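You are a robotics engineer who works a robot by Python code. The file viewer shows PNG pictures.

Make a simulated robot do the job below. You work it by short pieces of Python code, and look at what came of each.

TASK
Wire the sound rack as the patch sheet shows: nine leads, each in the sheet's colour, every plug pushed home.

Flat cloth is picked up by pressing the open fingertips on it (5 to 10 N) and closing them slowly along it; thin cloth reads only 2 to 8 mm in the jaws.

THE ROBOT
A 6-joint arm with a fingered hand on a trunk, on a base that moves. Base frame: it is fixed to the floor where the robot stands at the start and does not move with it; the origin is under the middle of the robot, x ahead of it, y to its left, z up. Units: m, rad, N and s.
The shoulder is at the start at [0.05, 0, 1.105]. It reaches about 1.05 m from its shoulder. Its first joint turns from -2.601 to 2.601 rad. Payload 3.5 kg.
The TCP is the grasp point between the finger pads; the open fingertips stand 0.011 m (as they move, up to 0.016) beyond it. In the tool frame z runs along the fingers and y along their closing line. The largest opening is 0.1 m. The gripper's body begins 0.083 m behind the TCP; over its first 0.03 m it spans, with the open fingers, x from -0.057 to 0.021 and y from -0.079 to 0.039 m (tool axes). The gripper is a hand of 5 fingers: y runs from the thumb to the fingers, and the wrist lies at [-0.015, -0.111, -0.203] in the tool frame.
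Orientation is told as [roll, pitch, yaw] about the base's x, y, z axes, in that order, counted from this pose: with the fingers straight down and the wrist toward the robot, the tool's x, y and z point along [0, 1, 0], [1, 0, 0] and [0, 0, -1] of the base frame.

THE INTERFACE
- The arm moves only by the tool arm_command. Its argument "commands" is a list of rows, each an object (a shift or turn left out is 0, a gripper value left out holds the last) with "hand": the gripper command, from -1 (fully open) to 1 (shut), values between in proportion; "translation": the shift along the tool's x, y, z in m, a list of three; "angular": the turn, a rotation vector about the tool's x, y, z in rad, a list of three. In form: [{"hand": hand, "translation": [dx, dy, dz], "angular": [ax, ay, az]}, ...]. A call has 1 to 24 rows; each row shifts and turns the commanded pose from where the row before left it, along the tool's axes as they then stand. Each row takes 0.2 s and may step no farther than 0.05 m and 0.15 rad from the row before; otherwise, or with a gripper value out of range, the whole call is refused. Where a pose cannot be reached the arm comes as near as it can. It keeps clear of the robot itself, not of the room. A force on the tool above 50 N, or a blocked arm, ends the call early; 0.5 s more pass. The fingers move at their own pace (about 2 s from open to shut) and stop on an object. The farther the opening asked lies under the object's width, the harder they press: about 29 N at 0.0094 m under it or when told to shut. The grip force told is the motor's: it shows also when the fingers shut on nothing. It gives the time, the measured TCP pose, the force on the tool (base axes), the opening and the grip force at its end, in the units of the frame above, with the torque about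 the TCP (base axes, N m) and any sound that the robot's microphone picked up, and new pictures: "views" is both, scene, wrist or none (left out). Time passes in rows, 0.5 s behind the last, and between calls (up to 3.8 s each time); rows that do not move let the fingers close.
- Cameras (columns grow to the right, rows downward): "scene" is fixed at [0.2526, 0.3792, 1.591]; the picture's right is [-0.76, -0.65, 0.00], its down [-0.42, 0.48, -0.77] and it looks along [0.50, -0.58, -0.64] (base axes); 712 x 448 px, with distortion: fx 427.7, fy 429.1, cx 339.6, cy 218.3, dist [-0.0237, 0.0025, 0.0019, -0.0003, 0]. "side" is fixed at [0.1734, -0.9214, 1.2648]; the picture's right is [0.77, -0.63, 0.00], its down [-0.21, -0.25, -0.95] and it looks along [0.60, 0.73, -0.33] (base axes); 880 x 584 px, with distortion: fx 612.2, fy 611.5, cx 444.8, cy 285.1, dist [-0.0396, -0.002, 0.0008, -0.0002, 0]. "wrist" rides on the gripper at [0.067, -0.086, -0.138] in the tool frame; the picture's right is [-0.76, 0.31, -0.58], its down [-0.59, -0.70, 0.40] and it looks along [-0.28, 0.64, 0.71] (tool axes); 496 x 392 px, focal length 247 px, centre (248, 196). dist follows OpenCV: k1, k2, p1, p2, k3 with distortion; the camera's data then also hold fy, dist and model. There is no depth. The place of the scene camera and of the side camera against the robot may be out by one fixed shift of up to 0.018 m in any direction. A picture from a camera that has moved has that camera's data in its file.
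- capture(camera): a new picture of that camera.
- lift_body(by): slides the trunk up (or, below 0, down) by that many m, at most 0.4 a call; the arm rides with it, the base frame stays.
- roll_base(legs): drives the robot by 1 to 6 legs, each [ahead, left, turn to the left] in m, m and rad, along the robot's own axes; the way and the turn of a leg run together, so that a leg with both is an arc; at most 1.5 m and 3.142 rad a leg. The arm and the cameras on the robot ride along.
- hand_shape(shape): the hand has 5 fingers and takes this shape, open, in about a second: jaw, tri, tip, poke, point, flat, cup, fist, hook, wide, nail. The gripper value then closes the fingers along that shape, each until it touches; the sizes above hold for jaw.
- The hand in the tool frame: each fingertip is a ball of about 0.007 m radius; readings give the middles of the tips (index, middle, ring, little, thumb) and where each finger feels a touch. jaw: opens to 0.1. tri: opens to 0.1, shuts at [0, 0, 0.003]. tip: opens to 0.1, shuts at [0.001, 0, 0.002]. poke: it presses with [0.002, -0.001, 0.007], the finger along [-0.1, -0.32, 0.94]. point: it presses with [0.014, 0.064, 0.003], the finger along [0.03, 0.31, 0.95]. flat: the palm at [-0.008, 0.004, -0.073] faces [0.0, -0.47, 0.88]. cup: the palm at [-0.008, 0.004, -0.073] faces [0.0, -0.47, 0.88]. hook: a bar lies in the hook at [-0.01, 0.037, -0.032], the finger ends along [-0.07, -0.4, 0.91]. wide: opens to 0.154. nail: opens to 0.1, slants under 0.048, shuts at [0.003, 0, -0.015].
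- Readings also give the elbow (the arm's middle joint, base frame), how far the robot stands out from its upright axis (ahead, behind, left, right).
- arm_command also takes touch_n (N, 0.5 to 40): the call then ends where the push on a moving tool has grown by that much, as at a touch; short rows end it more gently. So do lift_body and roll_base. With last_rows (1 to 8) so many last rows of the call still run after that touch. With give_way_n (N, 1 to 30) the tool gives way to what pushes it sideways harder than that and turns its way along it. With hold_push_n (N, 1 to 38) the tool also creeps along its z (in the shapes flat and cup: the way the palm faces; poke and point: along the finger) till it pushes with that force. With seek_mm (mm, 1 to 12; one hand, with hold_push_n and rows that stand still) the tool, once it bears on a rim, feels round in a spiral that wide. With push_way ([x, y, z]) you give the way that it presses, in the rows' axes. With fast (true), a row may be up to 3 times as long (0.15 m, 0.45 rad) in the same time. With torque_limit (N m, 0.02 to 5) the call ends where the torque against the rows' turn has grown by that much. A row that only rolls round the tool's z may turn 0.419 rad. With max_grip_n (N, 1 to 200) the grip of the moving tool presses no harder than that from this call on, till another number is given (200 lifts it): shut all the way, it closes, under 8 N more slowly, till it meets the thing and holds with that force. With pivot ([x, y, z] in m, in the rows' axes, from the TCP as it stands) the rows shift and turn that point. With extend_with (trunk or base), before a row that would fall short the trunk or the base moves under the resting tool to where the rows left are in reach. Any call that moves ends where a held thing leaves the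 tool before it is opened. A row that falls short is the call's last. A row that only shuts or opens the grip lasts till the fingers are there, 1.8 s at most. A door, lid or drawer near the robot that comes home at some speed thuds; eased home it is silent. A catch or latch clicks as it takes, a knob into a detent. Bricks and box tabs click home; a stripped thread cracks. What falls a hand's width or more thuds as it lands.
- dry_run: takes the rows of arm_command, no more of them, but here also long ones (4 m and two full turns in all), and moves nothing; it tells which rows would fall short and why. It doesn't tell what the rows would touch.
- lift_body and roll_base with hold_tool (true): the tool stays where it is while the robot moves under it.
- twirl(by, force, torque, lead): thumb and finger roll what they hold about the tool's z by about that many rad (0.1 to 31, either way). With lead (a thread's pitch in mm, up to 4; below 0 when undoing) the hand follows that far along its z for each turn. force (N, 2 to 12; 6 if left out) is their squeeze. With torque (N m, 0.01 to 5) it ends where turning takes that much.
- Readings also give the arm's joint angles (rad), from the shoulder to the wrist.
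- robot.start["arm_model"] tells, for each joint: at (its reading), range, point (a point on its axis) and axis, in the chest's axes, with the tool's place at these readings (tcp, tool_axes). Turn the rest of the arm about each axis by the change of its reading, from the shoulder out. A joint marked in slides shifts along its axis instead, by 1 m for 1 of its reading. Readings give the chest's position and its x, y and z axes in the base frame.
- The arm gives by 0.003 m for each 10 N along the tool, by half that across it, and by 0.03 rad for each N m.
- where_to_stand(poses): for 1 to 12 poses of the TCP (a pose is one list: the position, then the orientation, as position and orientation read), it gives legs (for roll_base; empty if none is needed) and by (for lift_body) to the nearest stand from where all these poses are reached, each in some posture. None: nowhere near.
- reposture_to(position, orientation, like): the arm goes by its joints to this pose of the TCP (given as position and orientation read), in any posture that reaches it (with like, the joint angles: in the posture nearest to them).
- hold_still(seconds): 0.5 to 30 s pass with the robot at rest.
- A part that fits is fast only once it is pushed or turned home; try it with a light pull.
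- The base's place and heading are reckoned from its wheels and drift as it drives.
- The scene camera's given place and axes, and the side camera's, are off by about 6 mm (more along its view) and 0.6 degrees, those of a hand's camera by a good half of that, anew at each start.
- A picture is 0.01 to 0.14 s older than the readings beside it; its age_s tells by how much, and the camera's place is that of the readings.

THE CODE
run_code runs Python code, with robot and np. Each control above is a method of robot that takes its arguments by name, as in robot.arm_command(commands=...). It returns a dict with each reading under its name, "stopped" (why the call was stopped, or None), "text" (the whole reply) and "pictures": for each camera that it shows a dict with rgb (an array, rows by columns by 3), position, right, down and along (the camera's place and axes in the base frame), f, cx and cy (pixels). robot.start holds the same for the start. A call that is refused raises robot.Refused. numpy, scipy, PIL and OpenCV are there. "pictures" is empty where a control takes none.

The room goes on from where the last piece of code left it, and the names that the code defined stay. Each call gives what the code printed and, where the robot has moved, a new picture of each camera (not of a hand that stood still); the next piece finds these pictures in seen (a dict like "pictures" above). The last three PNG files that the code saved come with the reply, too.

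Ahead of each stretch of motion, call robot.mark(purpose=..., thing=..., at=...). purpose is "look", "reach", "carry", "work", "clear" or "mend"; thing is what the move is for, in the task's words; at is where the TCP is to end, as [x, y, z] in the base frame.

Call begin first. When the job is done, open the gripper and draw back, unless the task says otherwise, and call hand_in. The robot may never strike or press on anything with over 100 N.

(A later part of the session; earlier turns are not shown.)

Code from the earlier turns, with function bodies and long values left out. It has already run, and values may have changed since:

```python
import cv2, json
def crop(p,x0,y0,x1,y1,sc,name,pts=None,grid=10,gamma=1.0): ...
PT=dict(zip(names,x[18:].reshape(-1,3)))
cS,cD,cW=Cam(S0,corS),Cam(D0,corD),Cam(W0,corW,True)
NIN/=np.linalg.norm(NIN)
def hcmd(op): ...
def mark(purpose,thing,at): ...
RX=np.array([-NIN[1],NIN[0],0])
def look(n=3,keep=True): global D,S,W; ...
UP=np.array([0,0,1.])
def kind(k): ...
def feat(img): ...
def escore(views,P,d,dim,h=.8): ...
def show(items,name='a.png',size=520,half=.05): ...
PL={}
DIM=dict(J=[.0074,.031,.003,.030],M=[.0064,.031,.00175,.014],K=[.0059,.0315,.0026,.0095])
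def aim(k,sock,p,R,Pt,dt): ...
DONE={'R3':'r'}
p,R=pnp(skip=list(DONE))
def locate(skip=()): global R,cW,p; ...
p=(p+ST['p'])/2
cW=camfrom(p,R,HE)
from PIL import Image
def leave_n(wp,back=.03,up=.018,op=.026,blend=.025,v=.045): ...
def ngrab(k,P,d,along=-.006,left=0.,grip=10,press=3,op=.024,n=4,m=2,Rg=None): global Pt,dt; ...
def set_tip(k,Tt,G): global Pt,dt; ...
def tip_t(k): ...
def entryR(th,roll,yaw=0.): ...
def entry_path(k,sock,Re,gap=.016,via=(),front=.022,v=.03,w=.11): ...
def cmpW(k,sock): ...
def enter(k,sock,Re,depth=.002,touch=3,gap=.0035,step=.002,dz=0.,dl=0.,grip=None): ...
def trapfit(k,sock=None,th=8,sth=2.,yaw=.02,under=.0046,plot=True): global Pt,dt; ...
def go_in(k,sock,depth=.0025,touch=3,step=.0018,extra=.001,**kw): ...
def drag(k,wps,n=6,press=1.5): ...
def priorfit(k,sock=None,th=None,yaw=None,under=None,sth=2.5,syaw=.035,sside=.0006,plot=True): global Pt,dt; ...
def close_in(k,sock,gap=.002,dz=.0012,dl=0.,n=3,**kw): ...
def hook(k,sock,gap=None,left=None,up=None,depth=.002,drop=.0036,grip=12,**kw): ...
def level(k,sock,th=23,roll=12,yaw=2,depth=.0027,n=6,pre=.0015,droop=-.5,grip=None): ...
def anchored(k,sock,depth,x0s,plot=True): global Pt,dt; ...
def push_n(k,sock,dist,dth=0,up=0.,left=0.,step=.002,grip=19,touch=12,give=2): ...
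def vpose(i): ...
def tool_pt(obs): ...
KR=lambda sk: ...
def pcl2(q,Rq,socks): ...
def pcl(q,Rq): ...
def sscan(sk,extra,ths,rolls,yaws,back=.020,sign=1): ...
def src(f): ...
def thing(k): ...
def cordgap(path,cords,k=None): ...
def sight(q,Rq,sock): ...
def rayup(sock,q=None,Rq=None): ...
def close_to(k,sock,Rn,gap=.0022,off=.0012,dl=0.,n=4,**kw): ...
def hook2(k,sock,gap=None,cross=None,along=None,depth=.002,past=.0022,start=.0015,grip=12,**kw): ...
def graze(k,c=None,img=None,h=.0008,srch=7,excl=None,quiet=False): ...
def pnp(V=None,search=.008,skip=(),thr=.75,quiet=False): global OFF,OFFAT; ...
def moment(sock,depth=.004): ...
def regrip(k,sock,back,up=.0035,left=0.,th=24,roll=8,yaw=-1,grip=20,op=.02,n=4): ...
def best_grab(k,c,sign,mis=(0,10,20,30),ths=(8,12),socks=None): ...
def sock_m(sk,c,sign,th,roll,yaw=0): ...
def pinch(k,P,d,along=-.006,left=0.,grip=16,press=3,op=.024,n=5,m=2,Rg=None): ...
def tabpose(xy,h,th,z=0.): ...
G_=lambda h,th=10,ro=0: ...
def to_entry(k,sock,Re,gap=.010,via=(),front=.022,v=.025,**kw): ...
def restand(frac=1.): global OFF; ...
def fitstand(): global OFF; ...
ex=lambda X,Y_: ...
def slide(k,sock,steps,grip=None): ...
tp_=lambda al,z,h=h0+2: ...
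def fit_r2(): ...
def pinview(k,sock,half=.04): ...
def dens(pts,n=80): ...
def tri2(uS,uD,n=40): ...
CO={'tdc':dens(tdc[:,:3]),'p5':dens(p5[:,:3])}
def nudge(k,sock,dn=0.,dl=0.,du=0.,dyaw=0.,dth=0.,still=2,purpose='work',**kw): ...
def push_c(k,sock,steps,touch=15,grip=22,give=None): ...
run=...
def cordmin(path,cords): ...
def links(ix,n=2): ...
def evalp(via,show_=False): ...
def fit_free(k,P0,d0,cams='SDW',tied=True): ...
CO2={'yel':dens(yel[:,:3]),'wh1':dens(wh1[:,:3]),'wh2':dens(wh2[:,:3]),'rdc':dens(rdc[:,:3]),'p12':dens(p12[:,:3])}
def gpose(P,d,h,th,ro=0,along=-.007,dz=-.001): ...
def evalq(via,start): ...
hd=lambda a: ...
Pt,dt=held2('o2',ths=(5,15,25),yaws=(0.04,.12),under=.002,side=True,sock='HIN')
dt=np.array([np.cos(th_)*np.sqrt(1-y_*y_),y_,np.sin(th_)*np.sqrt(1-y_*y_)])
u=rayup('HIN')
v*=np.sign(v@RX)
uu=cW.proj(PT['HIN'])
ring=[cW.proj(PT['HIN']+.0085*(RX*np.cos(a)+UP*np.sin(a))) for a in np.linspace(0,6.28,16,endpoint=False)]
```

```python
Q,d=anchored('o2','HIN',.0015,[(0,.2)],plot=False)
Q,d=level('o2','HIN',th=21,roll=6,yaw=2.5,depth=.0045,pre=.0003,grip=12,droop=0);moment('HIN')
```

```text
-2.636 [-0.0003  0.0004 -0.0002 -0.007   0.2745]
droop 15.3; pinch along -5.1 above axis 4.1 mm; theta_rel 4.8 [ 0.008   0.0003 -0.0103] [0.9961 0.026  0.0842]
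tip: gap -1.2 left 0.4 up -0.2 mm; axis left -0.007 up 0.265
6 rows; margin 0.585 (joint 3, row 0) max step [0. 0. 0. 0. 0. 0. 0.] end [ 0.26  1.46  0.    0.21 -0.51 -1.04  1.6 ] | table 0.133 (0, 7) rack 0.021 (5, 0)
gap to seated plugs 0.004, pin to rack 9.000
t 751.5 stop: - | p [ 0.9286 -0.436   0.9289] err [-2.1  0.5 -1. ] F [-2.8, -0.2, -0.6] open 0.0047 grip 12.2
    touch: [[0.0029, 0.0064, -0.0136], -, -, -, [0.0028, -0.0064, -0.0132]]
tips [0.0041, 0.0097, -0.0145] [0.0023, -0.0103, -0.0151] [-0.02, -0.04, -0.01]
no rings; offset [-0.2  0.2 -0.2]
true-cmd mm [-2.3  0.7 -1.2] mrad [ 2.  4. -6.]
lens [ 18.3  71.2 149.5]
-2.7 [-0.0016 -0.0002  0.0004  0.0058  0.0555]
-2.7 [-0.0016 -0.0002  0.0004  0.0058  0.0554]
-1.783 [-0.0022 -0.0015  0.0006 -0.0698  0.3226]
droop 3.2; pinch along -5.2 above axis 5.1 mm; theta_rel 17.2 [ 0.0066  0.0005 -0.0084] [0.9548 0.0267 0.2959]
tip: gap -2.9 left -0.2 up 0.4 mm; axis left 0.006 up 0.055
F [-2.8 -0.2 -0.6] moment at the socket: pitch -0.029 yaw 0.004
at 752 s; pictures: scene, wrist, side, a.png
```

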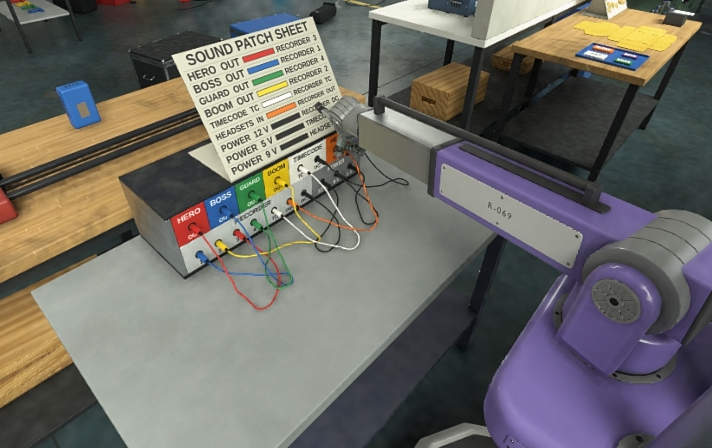

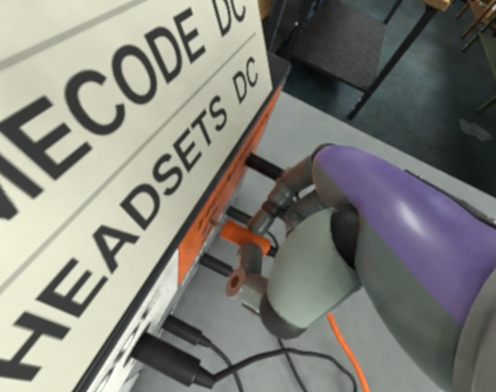

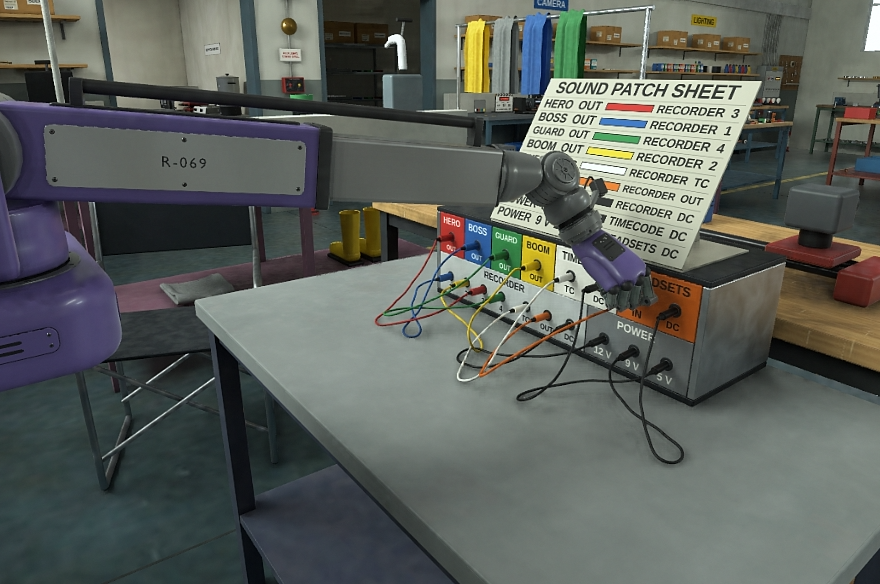

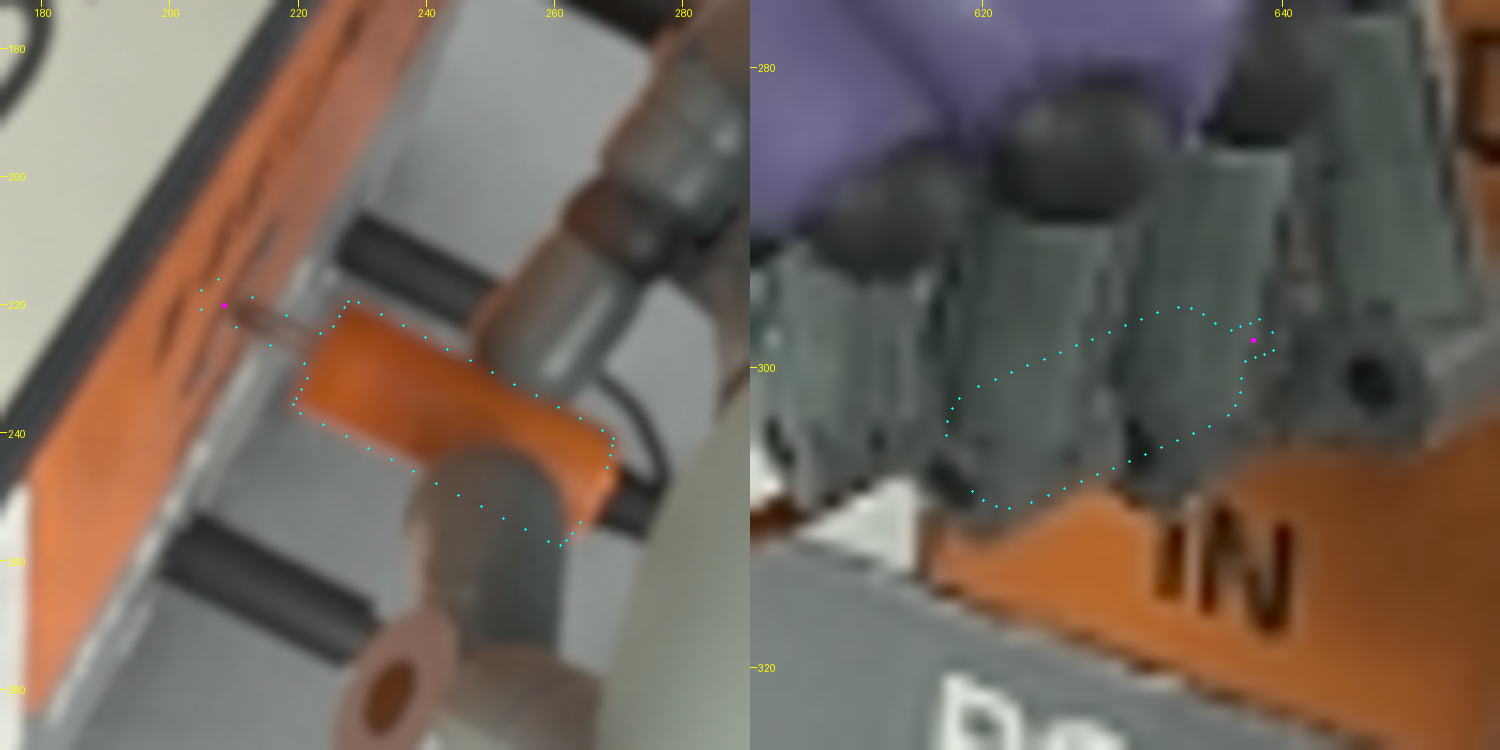

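```python
r=push_n('o2','HIN',.018,dth=3,up=0.,left=0.,touch=17,grip=21,give=1.5);moment('HIN')
```

```text
1 rows; margin 0.544 (joint 3, row 0) max step [0.   0.01 0.   0.01 0.01 0.05 0.03] end [ 0.26  1.45  0.    0.22 -0.52 -1.    1.64] | table 0.140 (0, 7) rack 0.003 (0, 0)
t 753.6 stop: - | p [ 0.9427 -0.4367  0.9292] err [-6.6  0.7 -0.7] F [-16.5, 1.8, -2.6] open 0.0037 grip 22.0
    touch: [[0.0017, 0.0053, -0.011], -, -, -, [0.0, -0.0069, -0.0119]]
    heard: snap
tips [0.004, 0.0078, -0.0163] [0.0, -0.0116, -0.0152] [-0.02, -0.22, -0.03]
no rings; offset [-0.2  0.2 -0.2]
true-cmd mm [-6.7  0.8 -0.9] mrad [ 4.  6. -8.]
fingertip back/left/up from the socket [18.2 -8.5  4.6]
fingertip back/left/up from the socket [22.3 10.9  4. ]
lens [ 12.3  70.9 150.3] theta 23.2
F [-16.5   1.8  -2.6] moment at the socket: pitch -0.089 yaw -0.034
at 754 s; pictures: scene, wrist, side, a.png
```

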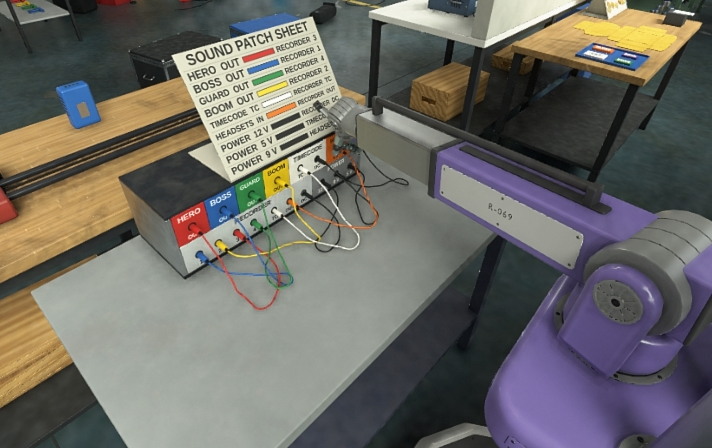

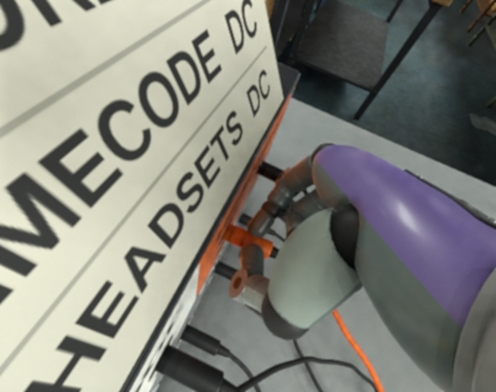

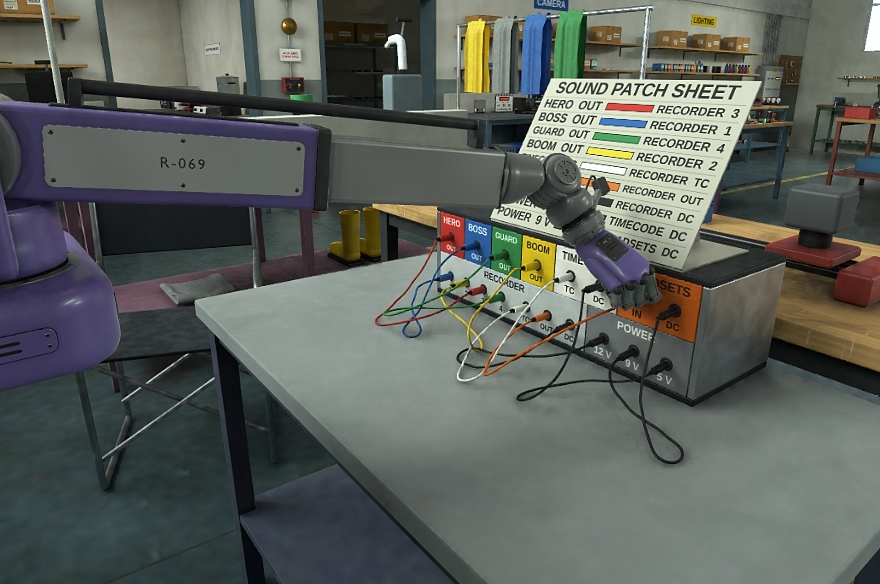

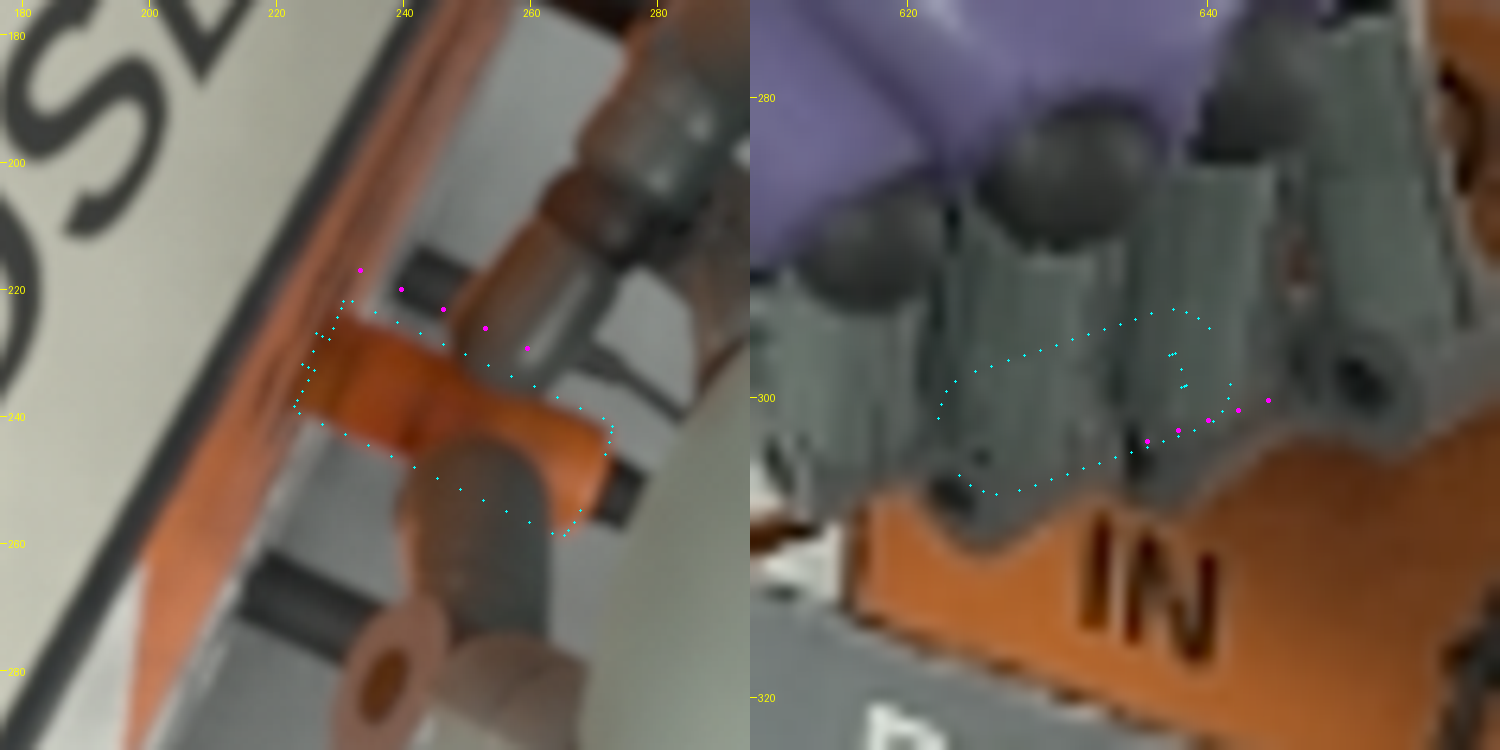

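```python
DONE['HIN']='o'
end=np.array([.745,-.43,1.09])
path=leave_n([(np.array([.865,-.44,.975]),entryR(22,6,2)),(end,G_(-8,20,4))],back=.028,up=.018,blend=.025,v=.045)
cordmin(path[2:],{**CO,'wh1':CO2['wh1']})
for q,Rq in path[:7]: print(q.round(4),pcl2(q,Rq,[s for s in DONE if s!='HIN']))
```

```text
9 rows; margin 0.245 (joint 3, row 8) max step [0.01 0.05 0.   0.03 0.01 0.07 0.03] end [ 0.31  1.72  0.    0.05 -0.53 -1.33  1.54] | table 0.145 (0, 7) rack 0.020 (0, 0)
gap to seated plugs 0.079, pin to rack 9.000
{'tdc': 36, 'p5': 95, 'wh1': 97}
[ 0.9454 -0.4369  0.9295] (np.float64(0.011429768483171227), 'HDC', 3)
[ 0.9416 -0.4364  0.929 ] (np.float64(0.011317296126695313), 'HDC', 3)
[ 0.9416 -0.4364  0.929 ] (np.float64(0.011317296126695313), 'HDC', 3)
[ 0.9326 -0.436   0.9348] (np.float64(0.015795737933660514), 'HDC', 3)
[ 0.9146 -0.4357  0.9462] (np.float64(0.028088978102277083), 'HDC', 3)
[ 0.8871 -0.4378  0.9623] (np.float64(0.053452394376689506), 'HDC', 3)
[ 0.8527 -0.4389  0.9869] (np.float64(0.09030144152179559), 'HDC', 0)
at 754 s; pictures: none, as the robot has not moved
```

```python
h1=hcmd(.022)
mark('clear',thing('o2'),end)
r=run(path[:3],[1.,h1,h1],max_grip_n=14)
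n=len(path)-3
r=run(path[3:],[h1]*3+[-1.]*(n-3))
look()
crop(D,420,215,720,420,5,'a.png',grid=0)
crop(S,160,125,420,320,5.5,'b.png',grid=0)
```

```text
t 754.9 stop: - | p [ 0.9418 -0.4352  0.9274] err [ 0.3  1.2 -1.6] F [-0.8, 0.1, 0.0] open 0.023 grip 0.1
t 757.3 stop: - | p [ 0.7464 -0.4316  1.0902] err [ 1.4 -1.6  0.2] F [0.9, 0.6, 0.1] open 0.0993 grip 0.0
at 757 s; pictures: scene, wrist, side, a.png, b.png
```

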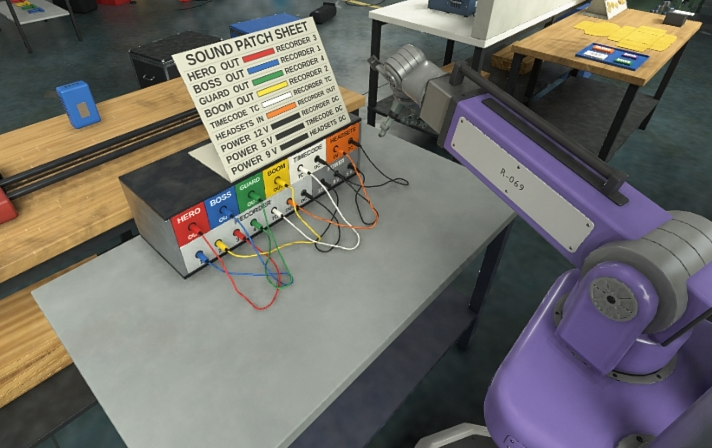

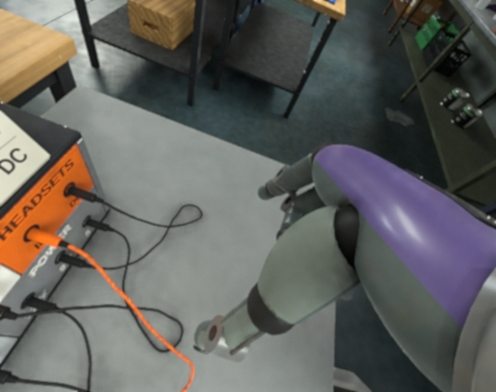

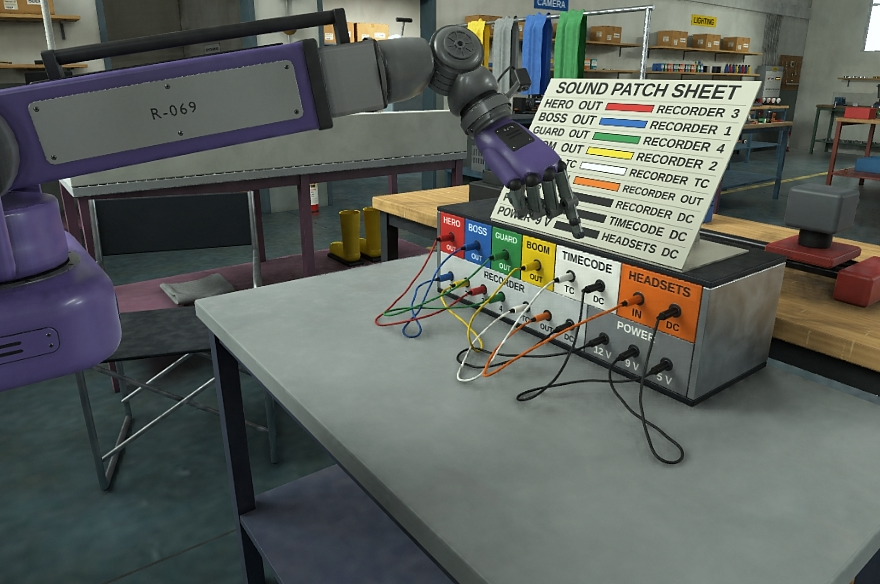

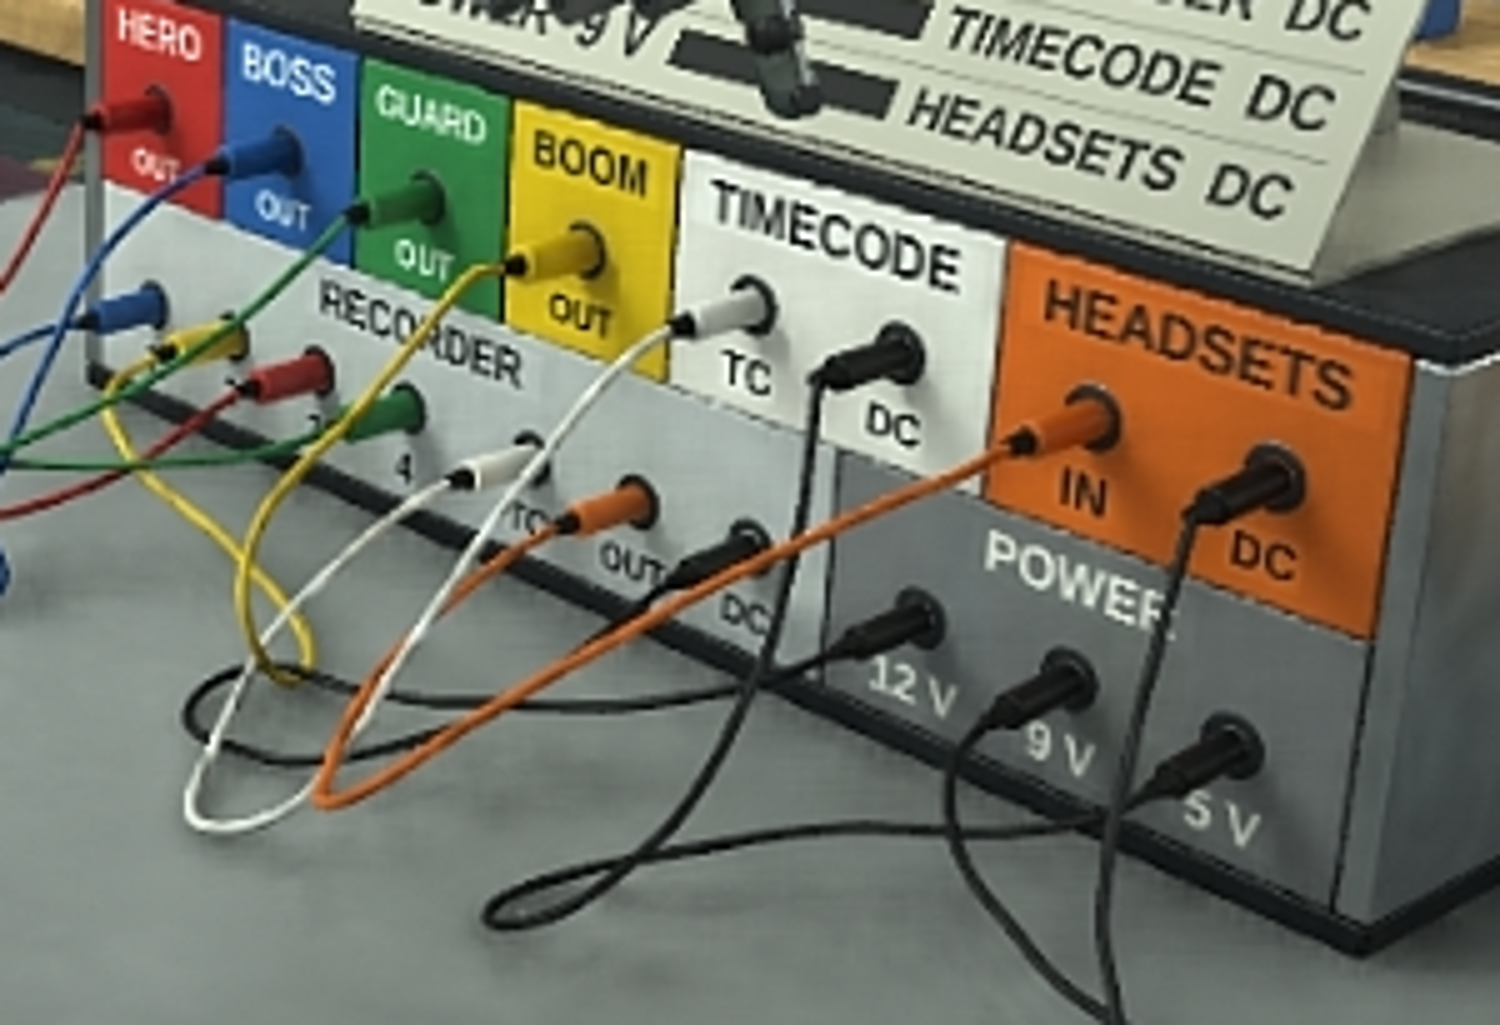

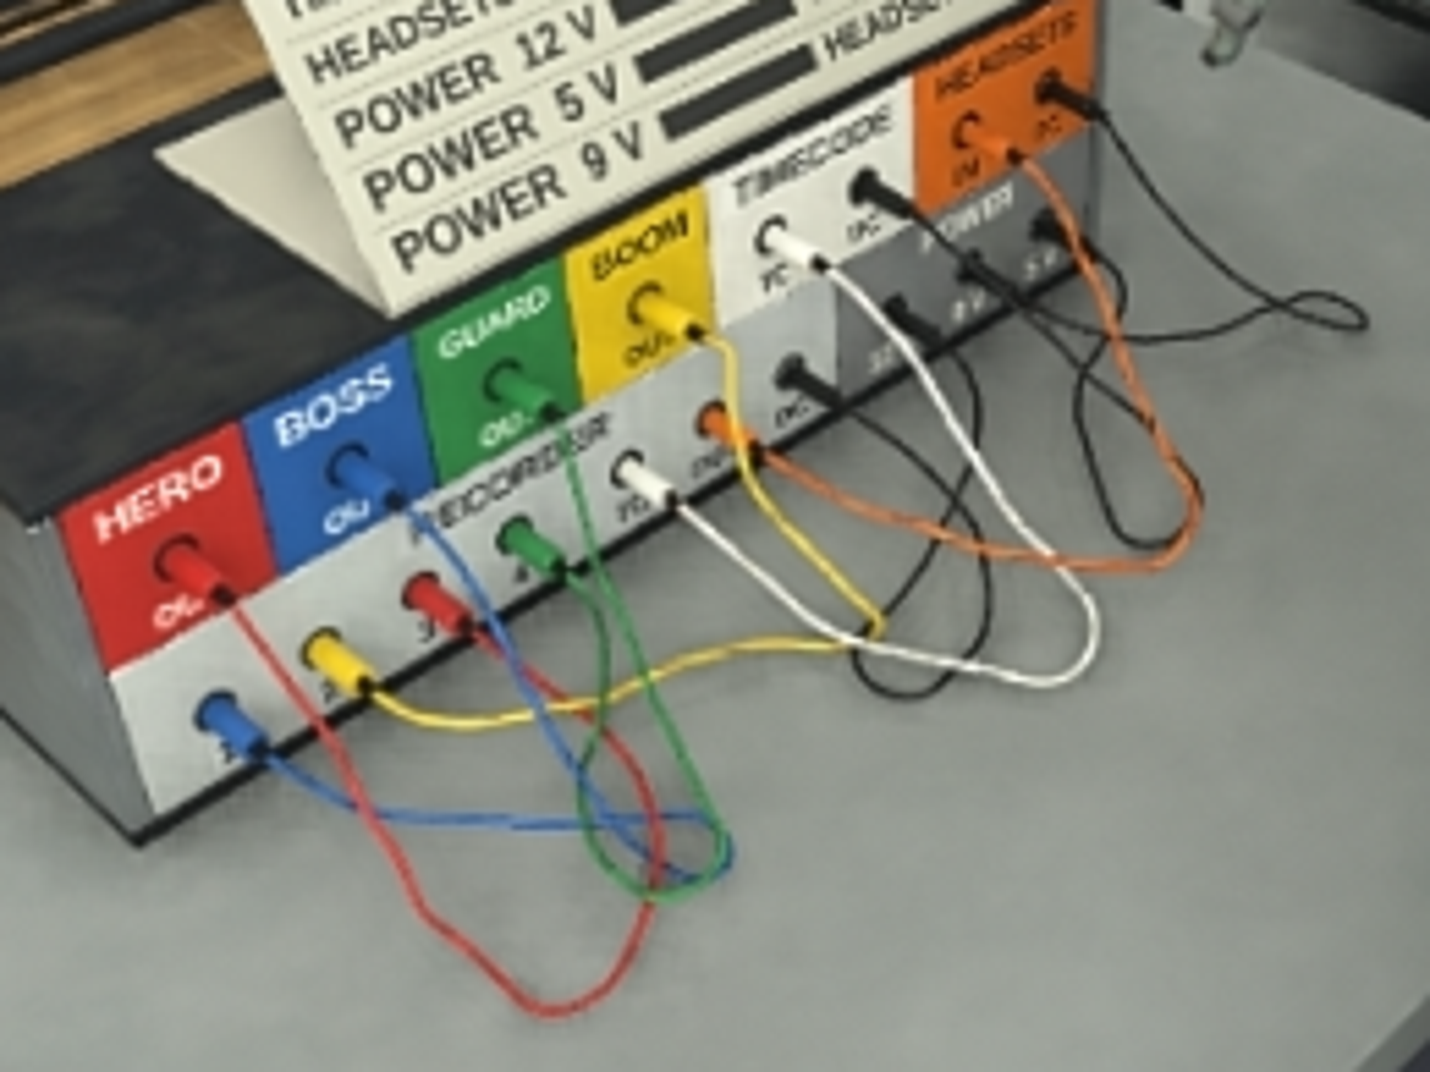

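```python
print(DONE,DIM,[ (k,kind(k)) for k in PL])
fS,fD=feat(S['f32']),feat(D['f32']);items=[]
kk={k[0]:k for k in PL}
for sk,c in DONE.items():
    k=kk.get(c[0],None) or [q for q in PL if q[0] in 'k'][0]
    dm=DIM[kind(k)];g=np.arange(-.003,.0125,.0005)
    sc=[escore([(cS,fS,.6),(cD,fD,1)],PT[sk]-NIN*(dm[1]/2+x),NIN,(dm[0],dm[1],dm[2],.0001)) for x in g]
    print(sk,c,'gap mm %.1f'%(g[int(np.argmax(sc))]*1e3),end=' | ')
    items.append((cD,D['rgb'],PT[sk]-NIN*dm[1]/2,NIN,(dm[0],dm[1],dm[2],.0001)))
show(items[:9],'a.png',size=400,half=.036);show(items[9:],'b.png',size=400,half=.036)
st=robot.start['pictures'];print(st.keys())
a=st['scene']['rgb'].astype(float);b=S['rgb'].astype(float)
Image.fromarray(np.hstack([a,b]).astype(np.uint8)).save('c.png')
```

```text
{'R3': 'r', 'R2': 'y', 'BOOM': 'y', 'R4': 'g', 'GUARD': 'g', 'BOSS': 'b', 'R1': 'b', 'RDC': 'C', 'P12': 'C', 'RTC': 'w', 'TTC': 'w', 'P5': 'B', 'TDC': 'B', 'HERO': 'r', 'P9': 'A', 'HDC': 'A', 'ROUT': 'o', 'HIN': 'o'} {'J': [0.0074, 0.031, 0.003, 0.03], 'M': [0.0064, 0.031, 0.00175, 0.014], 'K': (0.0056, 0.0315, 0.0025, 0.0095)} [('o1', 'M'), ('o2', 'M'), ('r1', 'J'), ('r2', 'J'), ('A1', 'K'), ('A2', 'K'), ('B1', 'K'), ('B2', 'K'), ('y1', 'J'), ('y2', 'J'), ('C1', 'K'), ('C2', 'K'), ('g1', 'J'), ('g2', 'J'), ('b1', 'J'), ('b2', 'J'), ('w1', 'M'), ('w2', 'M'), ('Ta', 'K'), ('Tb', 'K'), ('Tc', 'K')]
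R3 r gap mm -3.0 | R2 y gap mm -3.0 | BOOM y gap mm 1.0 | R4 g gap mm -3.0 | GUARD g gap mm 4.0 | BOSS b gap mm 3.5 | R1 b gap mm -3.0 | RDC C gap mm 11.5 | P12 C gap mm 1.5 | RTC w gap mm 0.0 | TTC w gap mm 1.5 | P5 B gap mm 10.5 | TDC B gap mm 0.5 | HERO r gap mm 4.5 | P9 A gap mm -3.0 | HDC A gap mm 1.5 | ROUT o gap mm -3.0 | HIN o gap mm 2.0 | dict_keys(['scene', 'wrist', 'side'])
at 757 s; pictures: a.png, b.png, c.png
```

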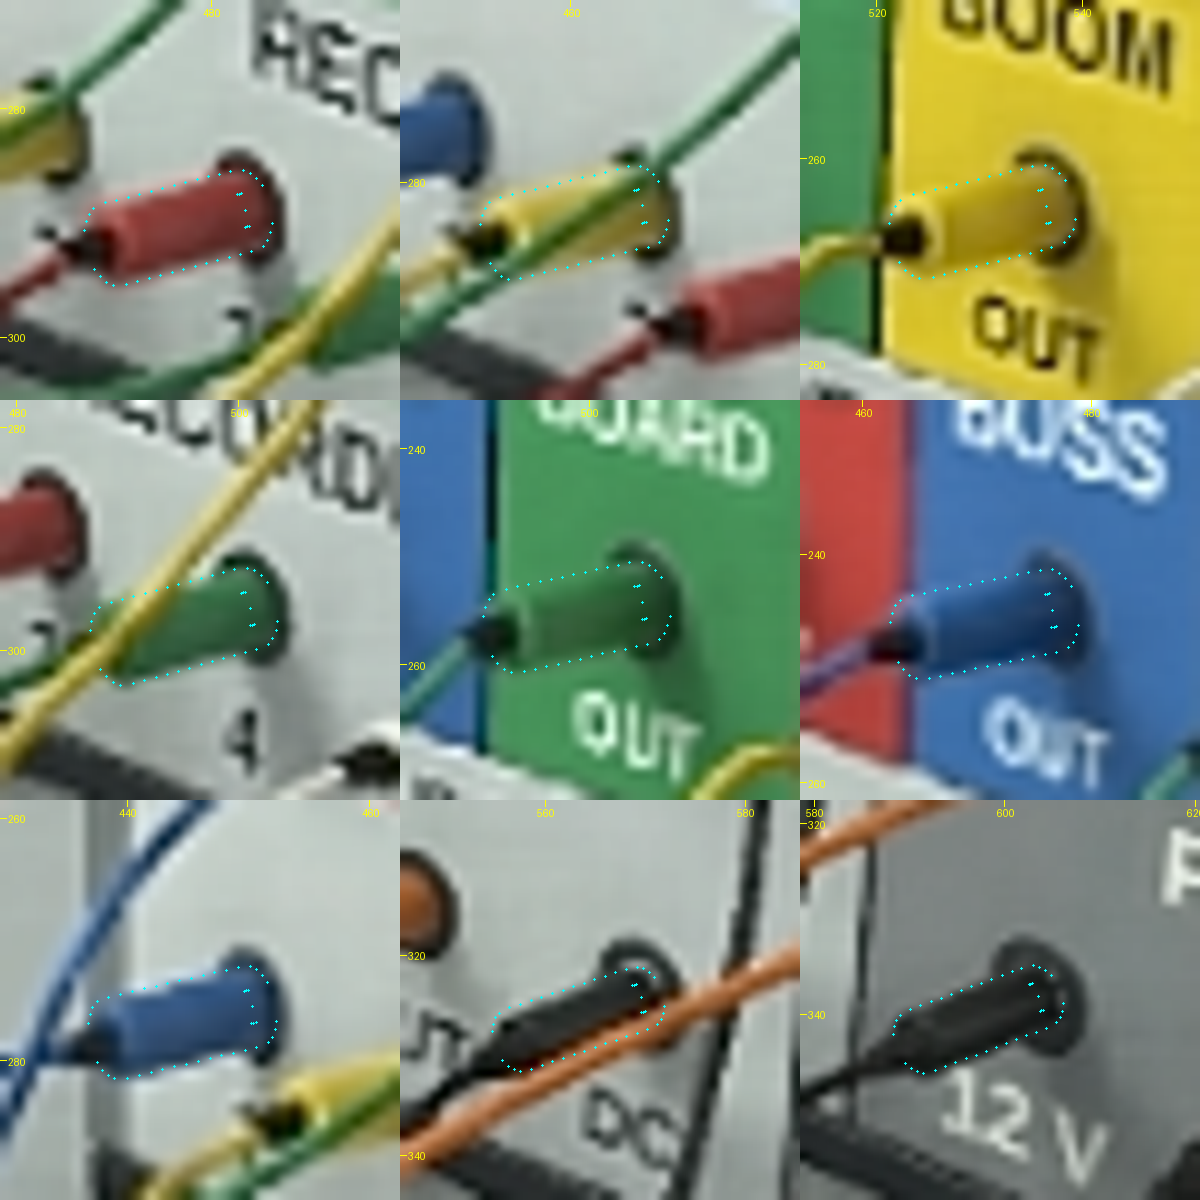

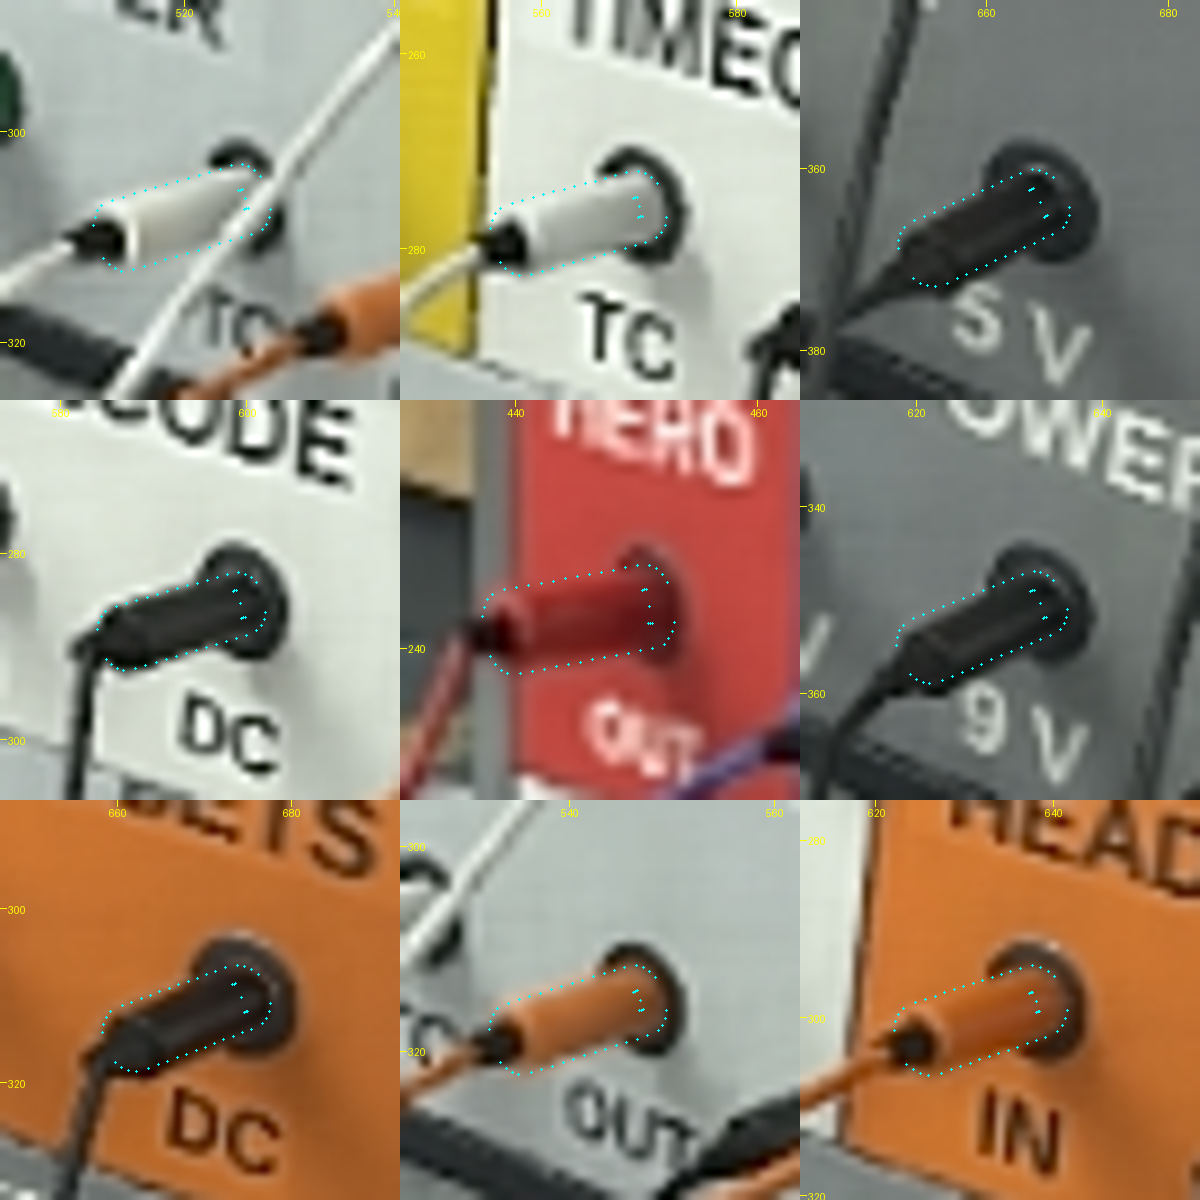

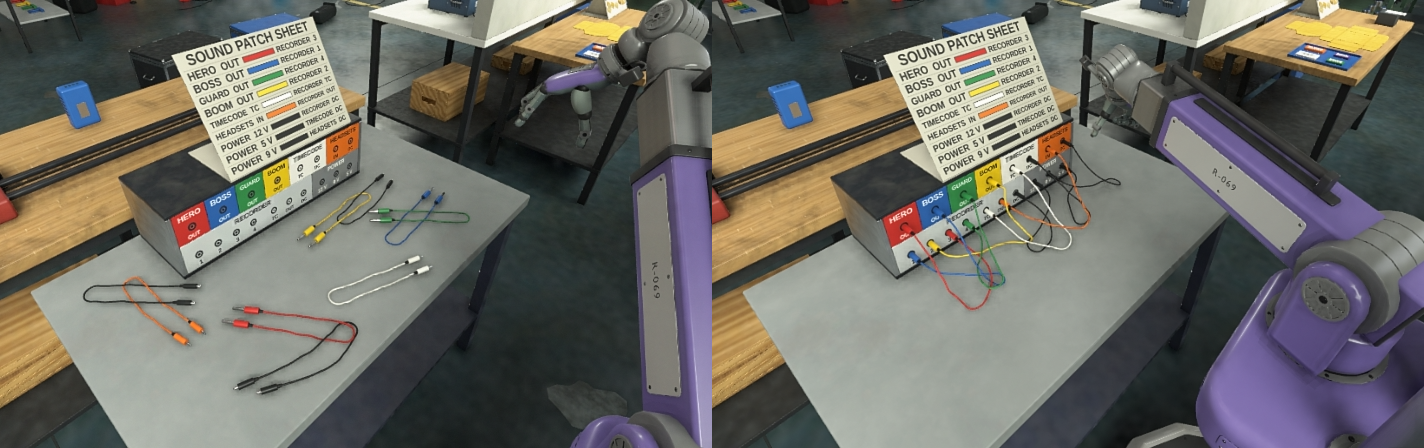

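```python
acc={c:[] for c in('side','wrist','scene')}
for i in range(6):
    for c in acc: acc[c].append(robot.capture(camera=c)['pictures'][c]['rgb'].astype(float))
av={c:np.mean(v,0).astype(np.uint8) for c,v in acc.items()}
locate();dm=DIM['K'];dd=(dm[0],dm[1],dm[2],.0001)
g=lambda im:(255*(im/255.)**.7).astype(np.uint8)
show([(cD,g(av['side']),PT[s]-NIN*dm[1]/2,NIN,dd) for s in('RDC','P12','P5')]+[(cS,g(av['scene']),PT[s]-NIN*dm[1]/2,NIN,dd) for s in('RDC','P12','TDC')],'a.png',size=480,half=.04)
crop(av['wrist'],0,150,170,392,5.5,'b.png',grid=0,gamma=.75)
# width profile along each black plug's axis in the side picture: where does the body end?
im=av['side'].astype(np.float32).mean(2)
for s in('RDC','P12','P9','P5','TDC','HDC'):
    xs=np.arange(.020,.050,.002);vdir=PT[s]-cD.t;n_=np.cross(NIN,vdir);n_/=np.linalg.norm(n_);n_*=np.sign(n_[2])
    uv=np.array([cD.proj(PT[s]-NIN*x+n_*.0042) for x in xs]).astype(np.float32)
    print(s,cv2.remap(im,uv[None,:,0],uv[None,:,1],cv2.INTER_LINEAR)[0].round().astype(int))
print((xs*1e3).round())
```

```text
no rings; offset [0. 0. 0.]
true-cmd mm [ 1.4 -1.6  0.2] mrad [-1. -1. -3.]
RDC [ 86  73  80  90  89  94 102 115 134 138 128  91  33  70 124]
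P12 [34 31 38 46 45 44 37 35 68 84 92 87 73 44 99]
P9 [61 64 64 67 72 74 79 80 89 86 83 80 78 78 78]
P5 [41 38 50 46 57 62 55 67 79 87 84 81 80 59 43]
TDC [ 36  37  32  29  46  36  33  49 165 185 197 203 194 189 182]
HDC [45 45 48 54 59 67 57 61 79 98 99 96 92 89 88]
[20. 22. 24. 26. 28. 30. 32. 34. 36. 38. 40. 42. 44. 46. 48.]
at 757 s; pictures: a.png, b.png
```

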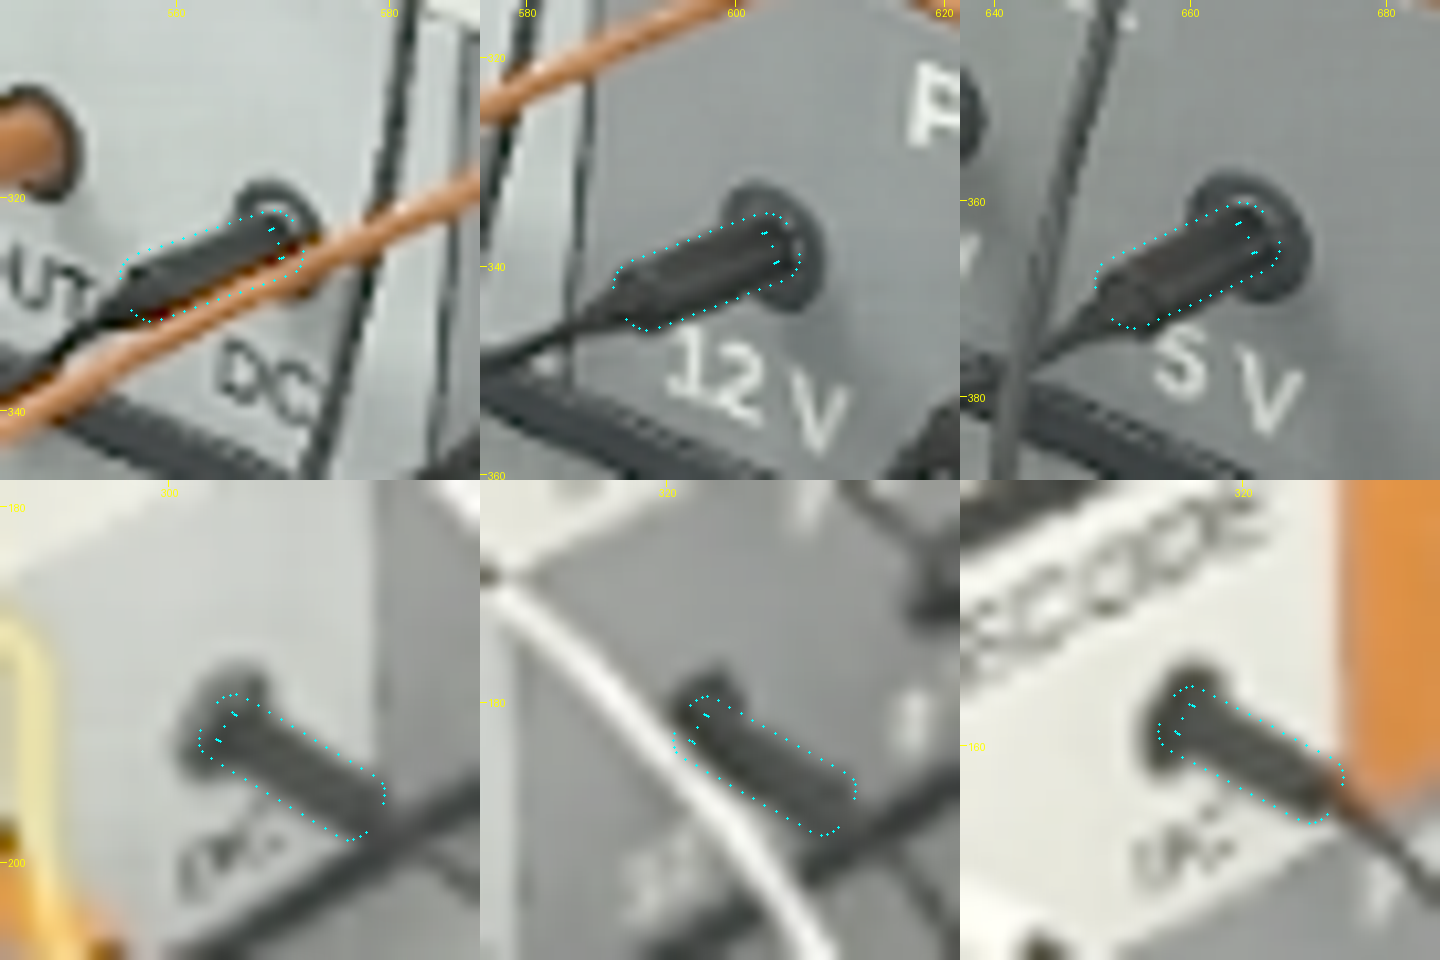

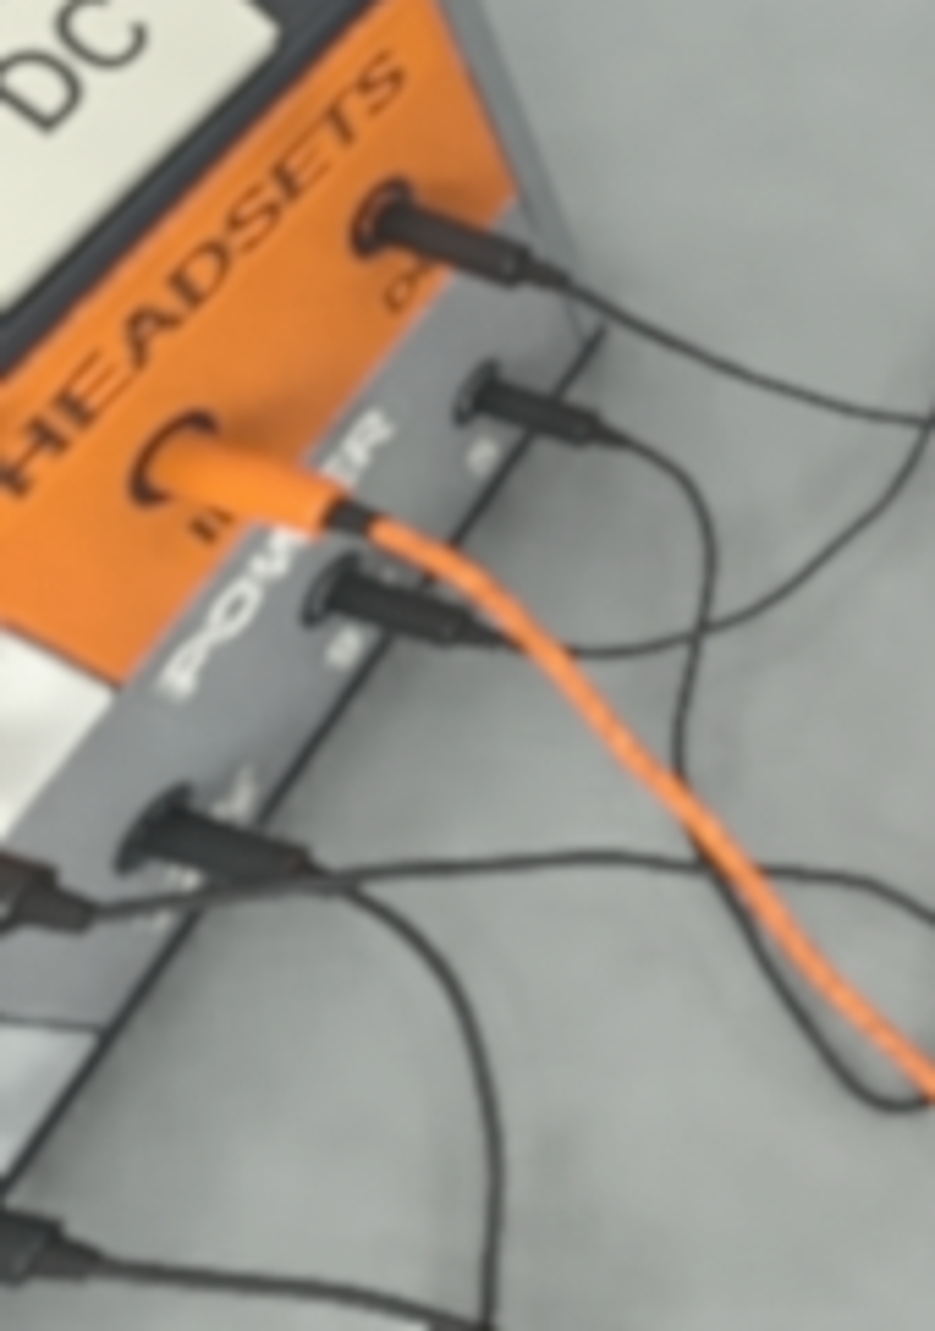

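Request:
hand_in()

```text
Handed in.
```

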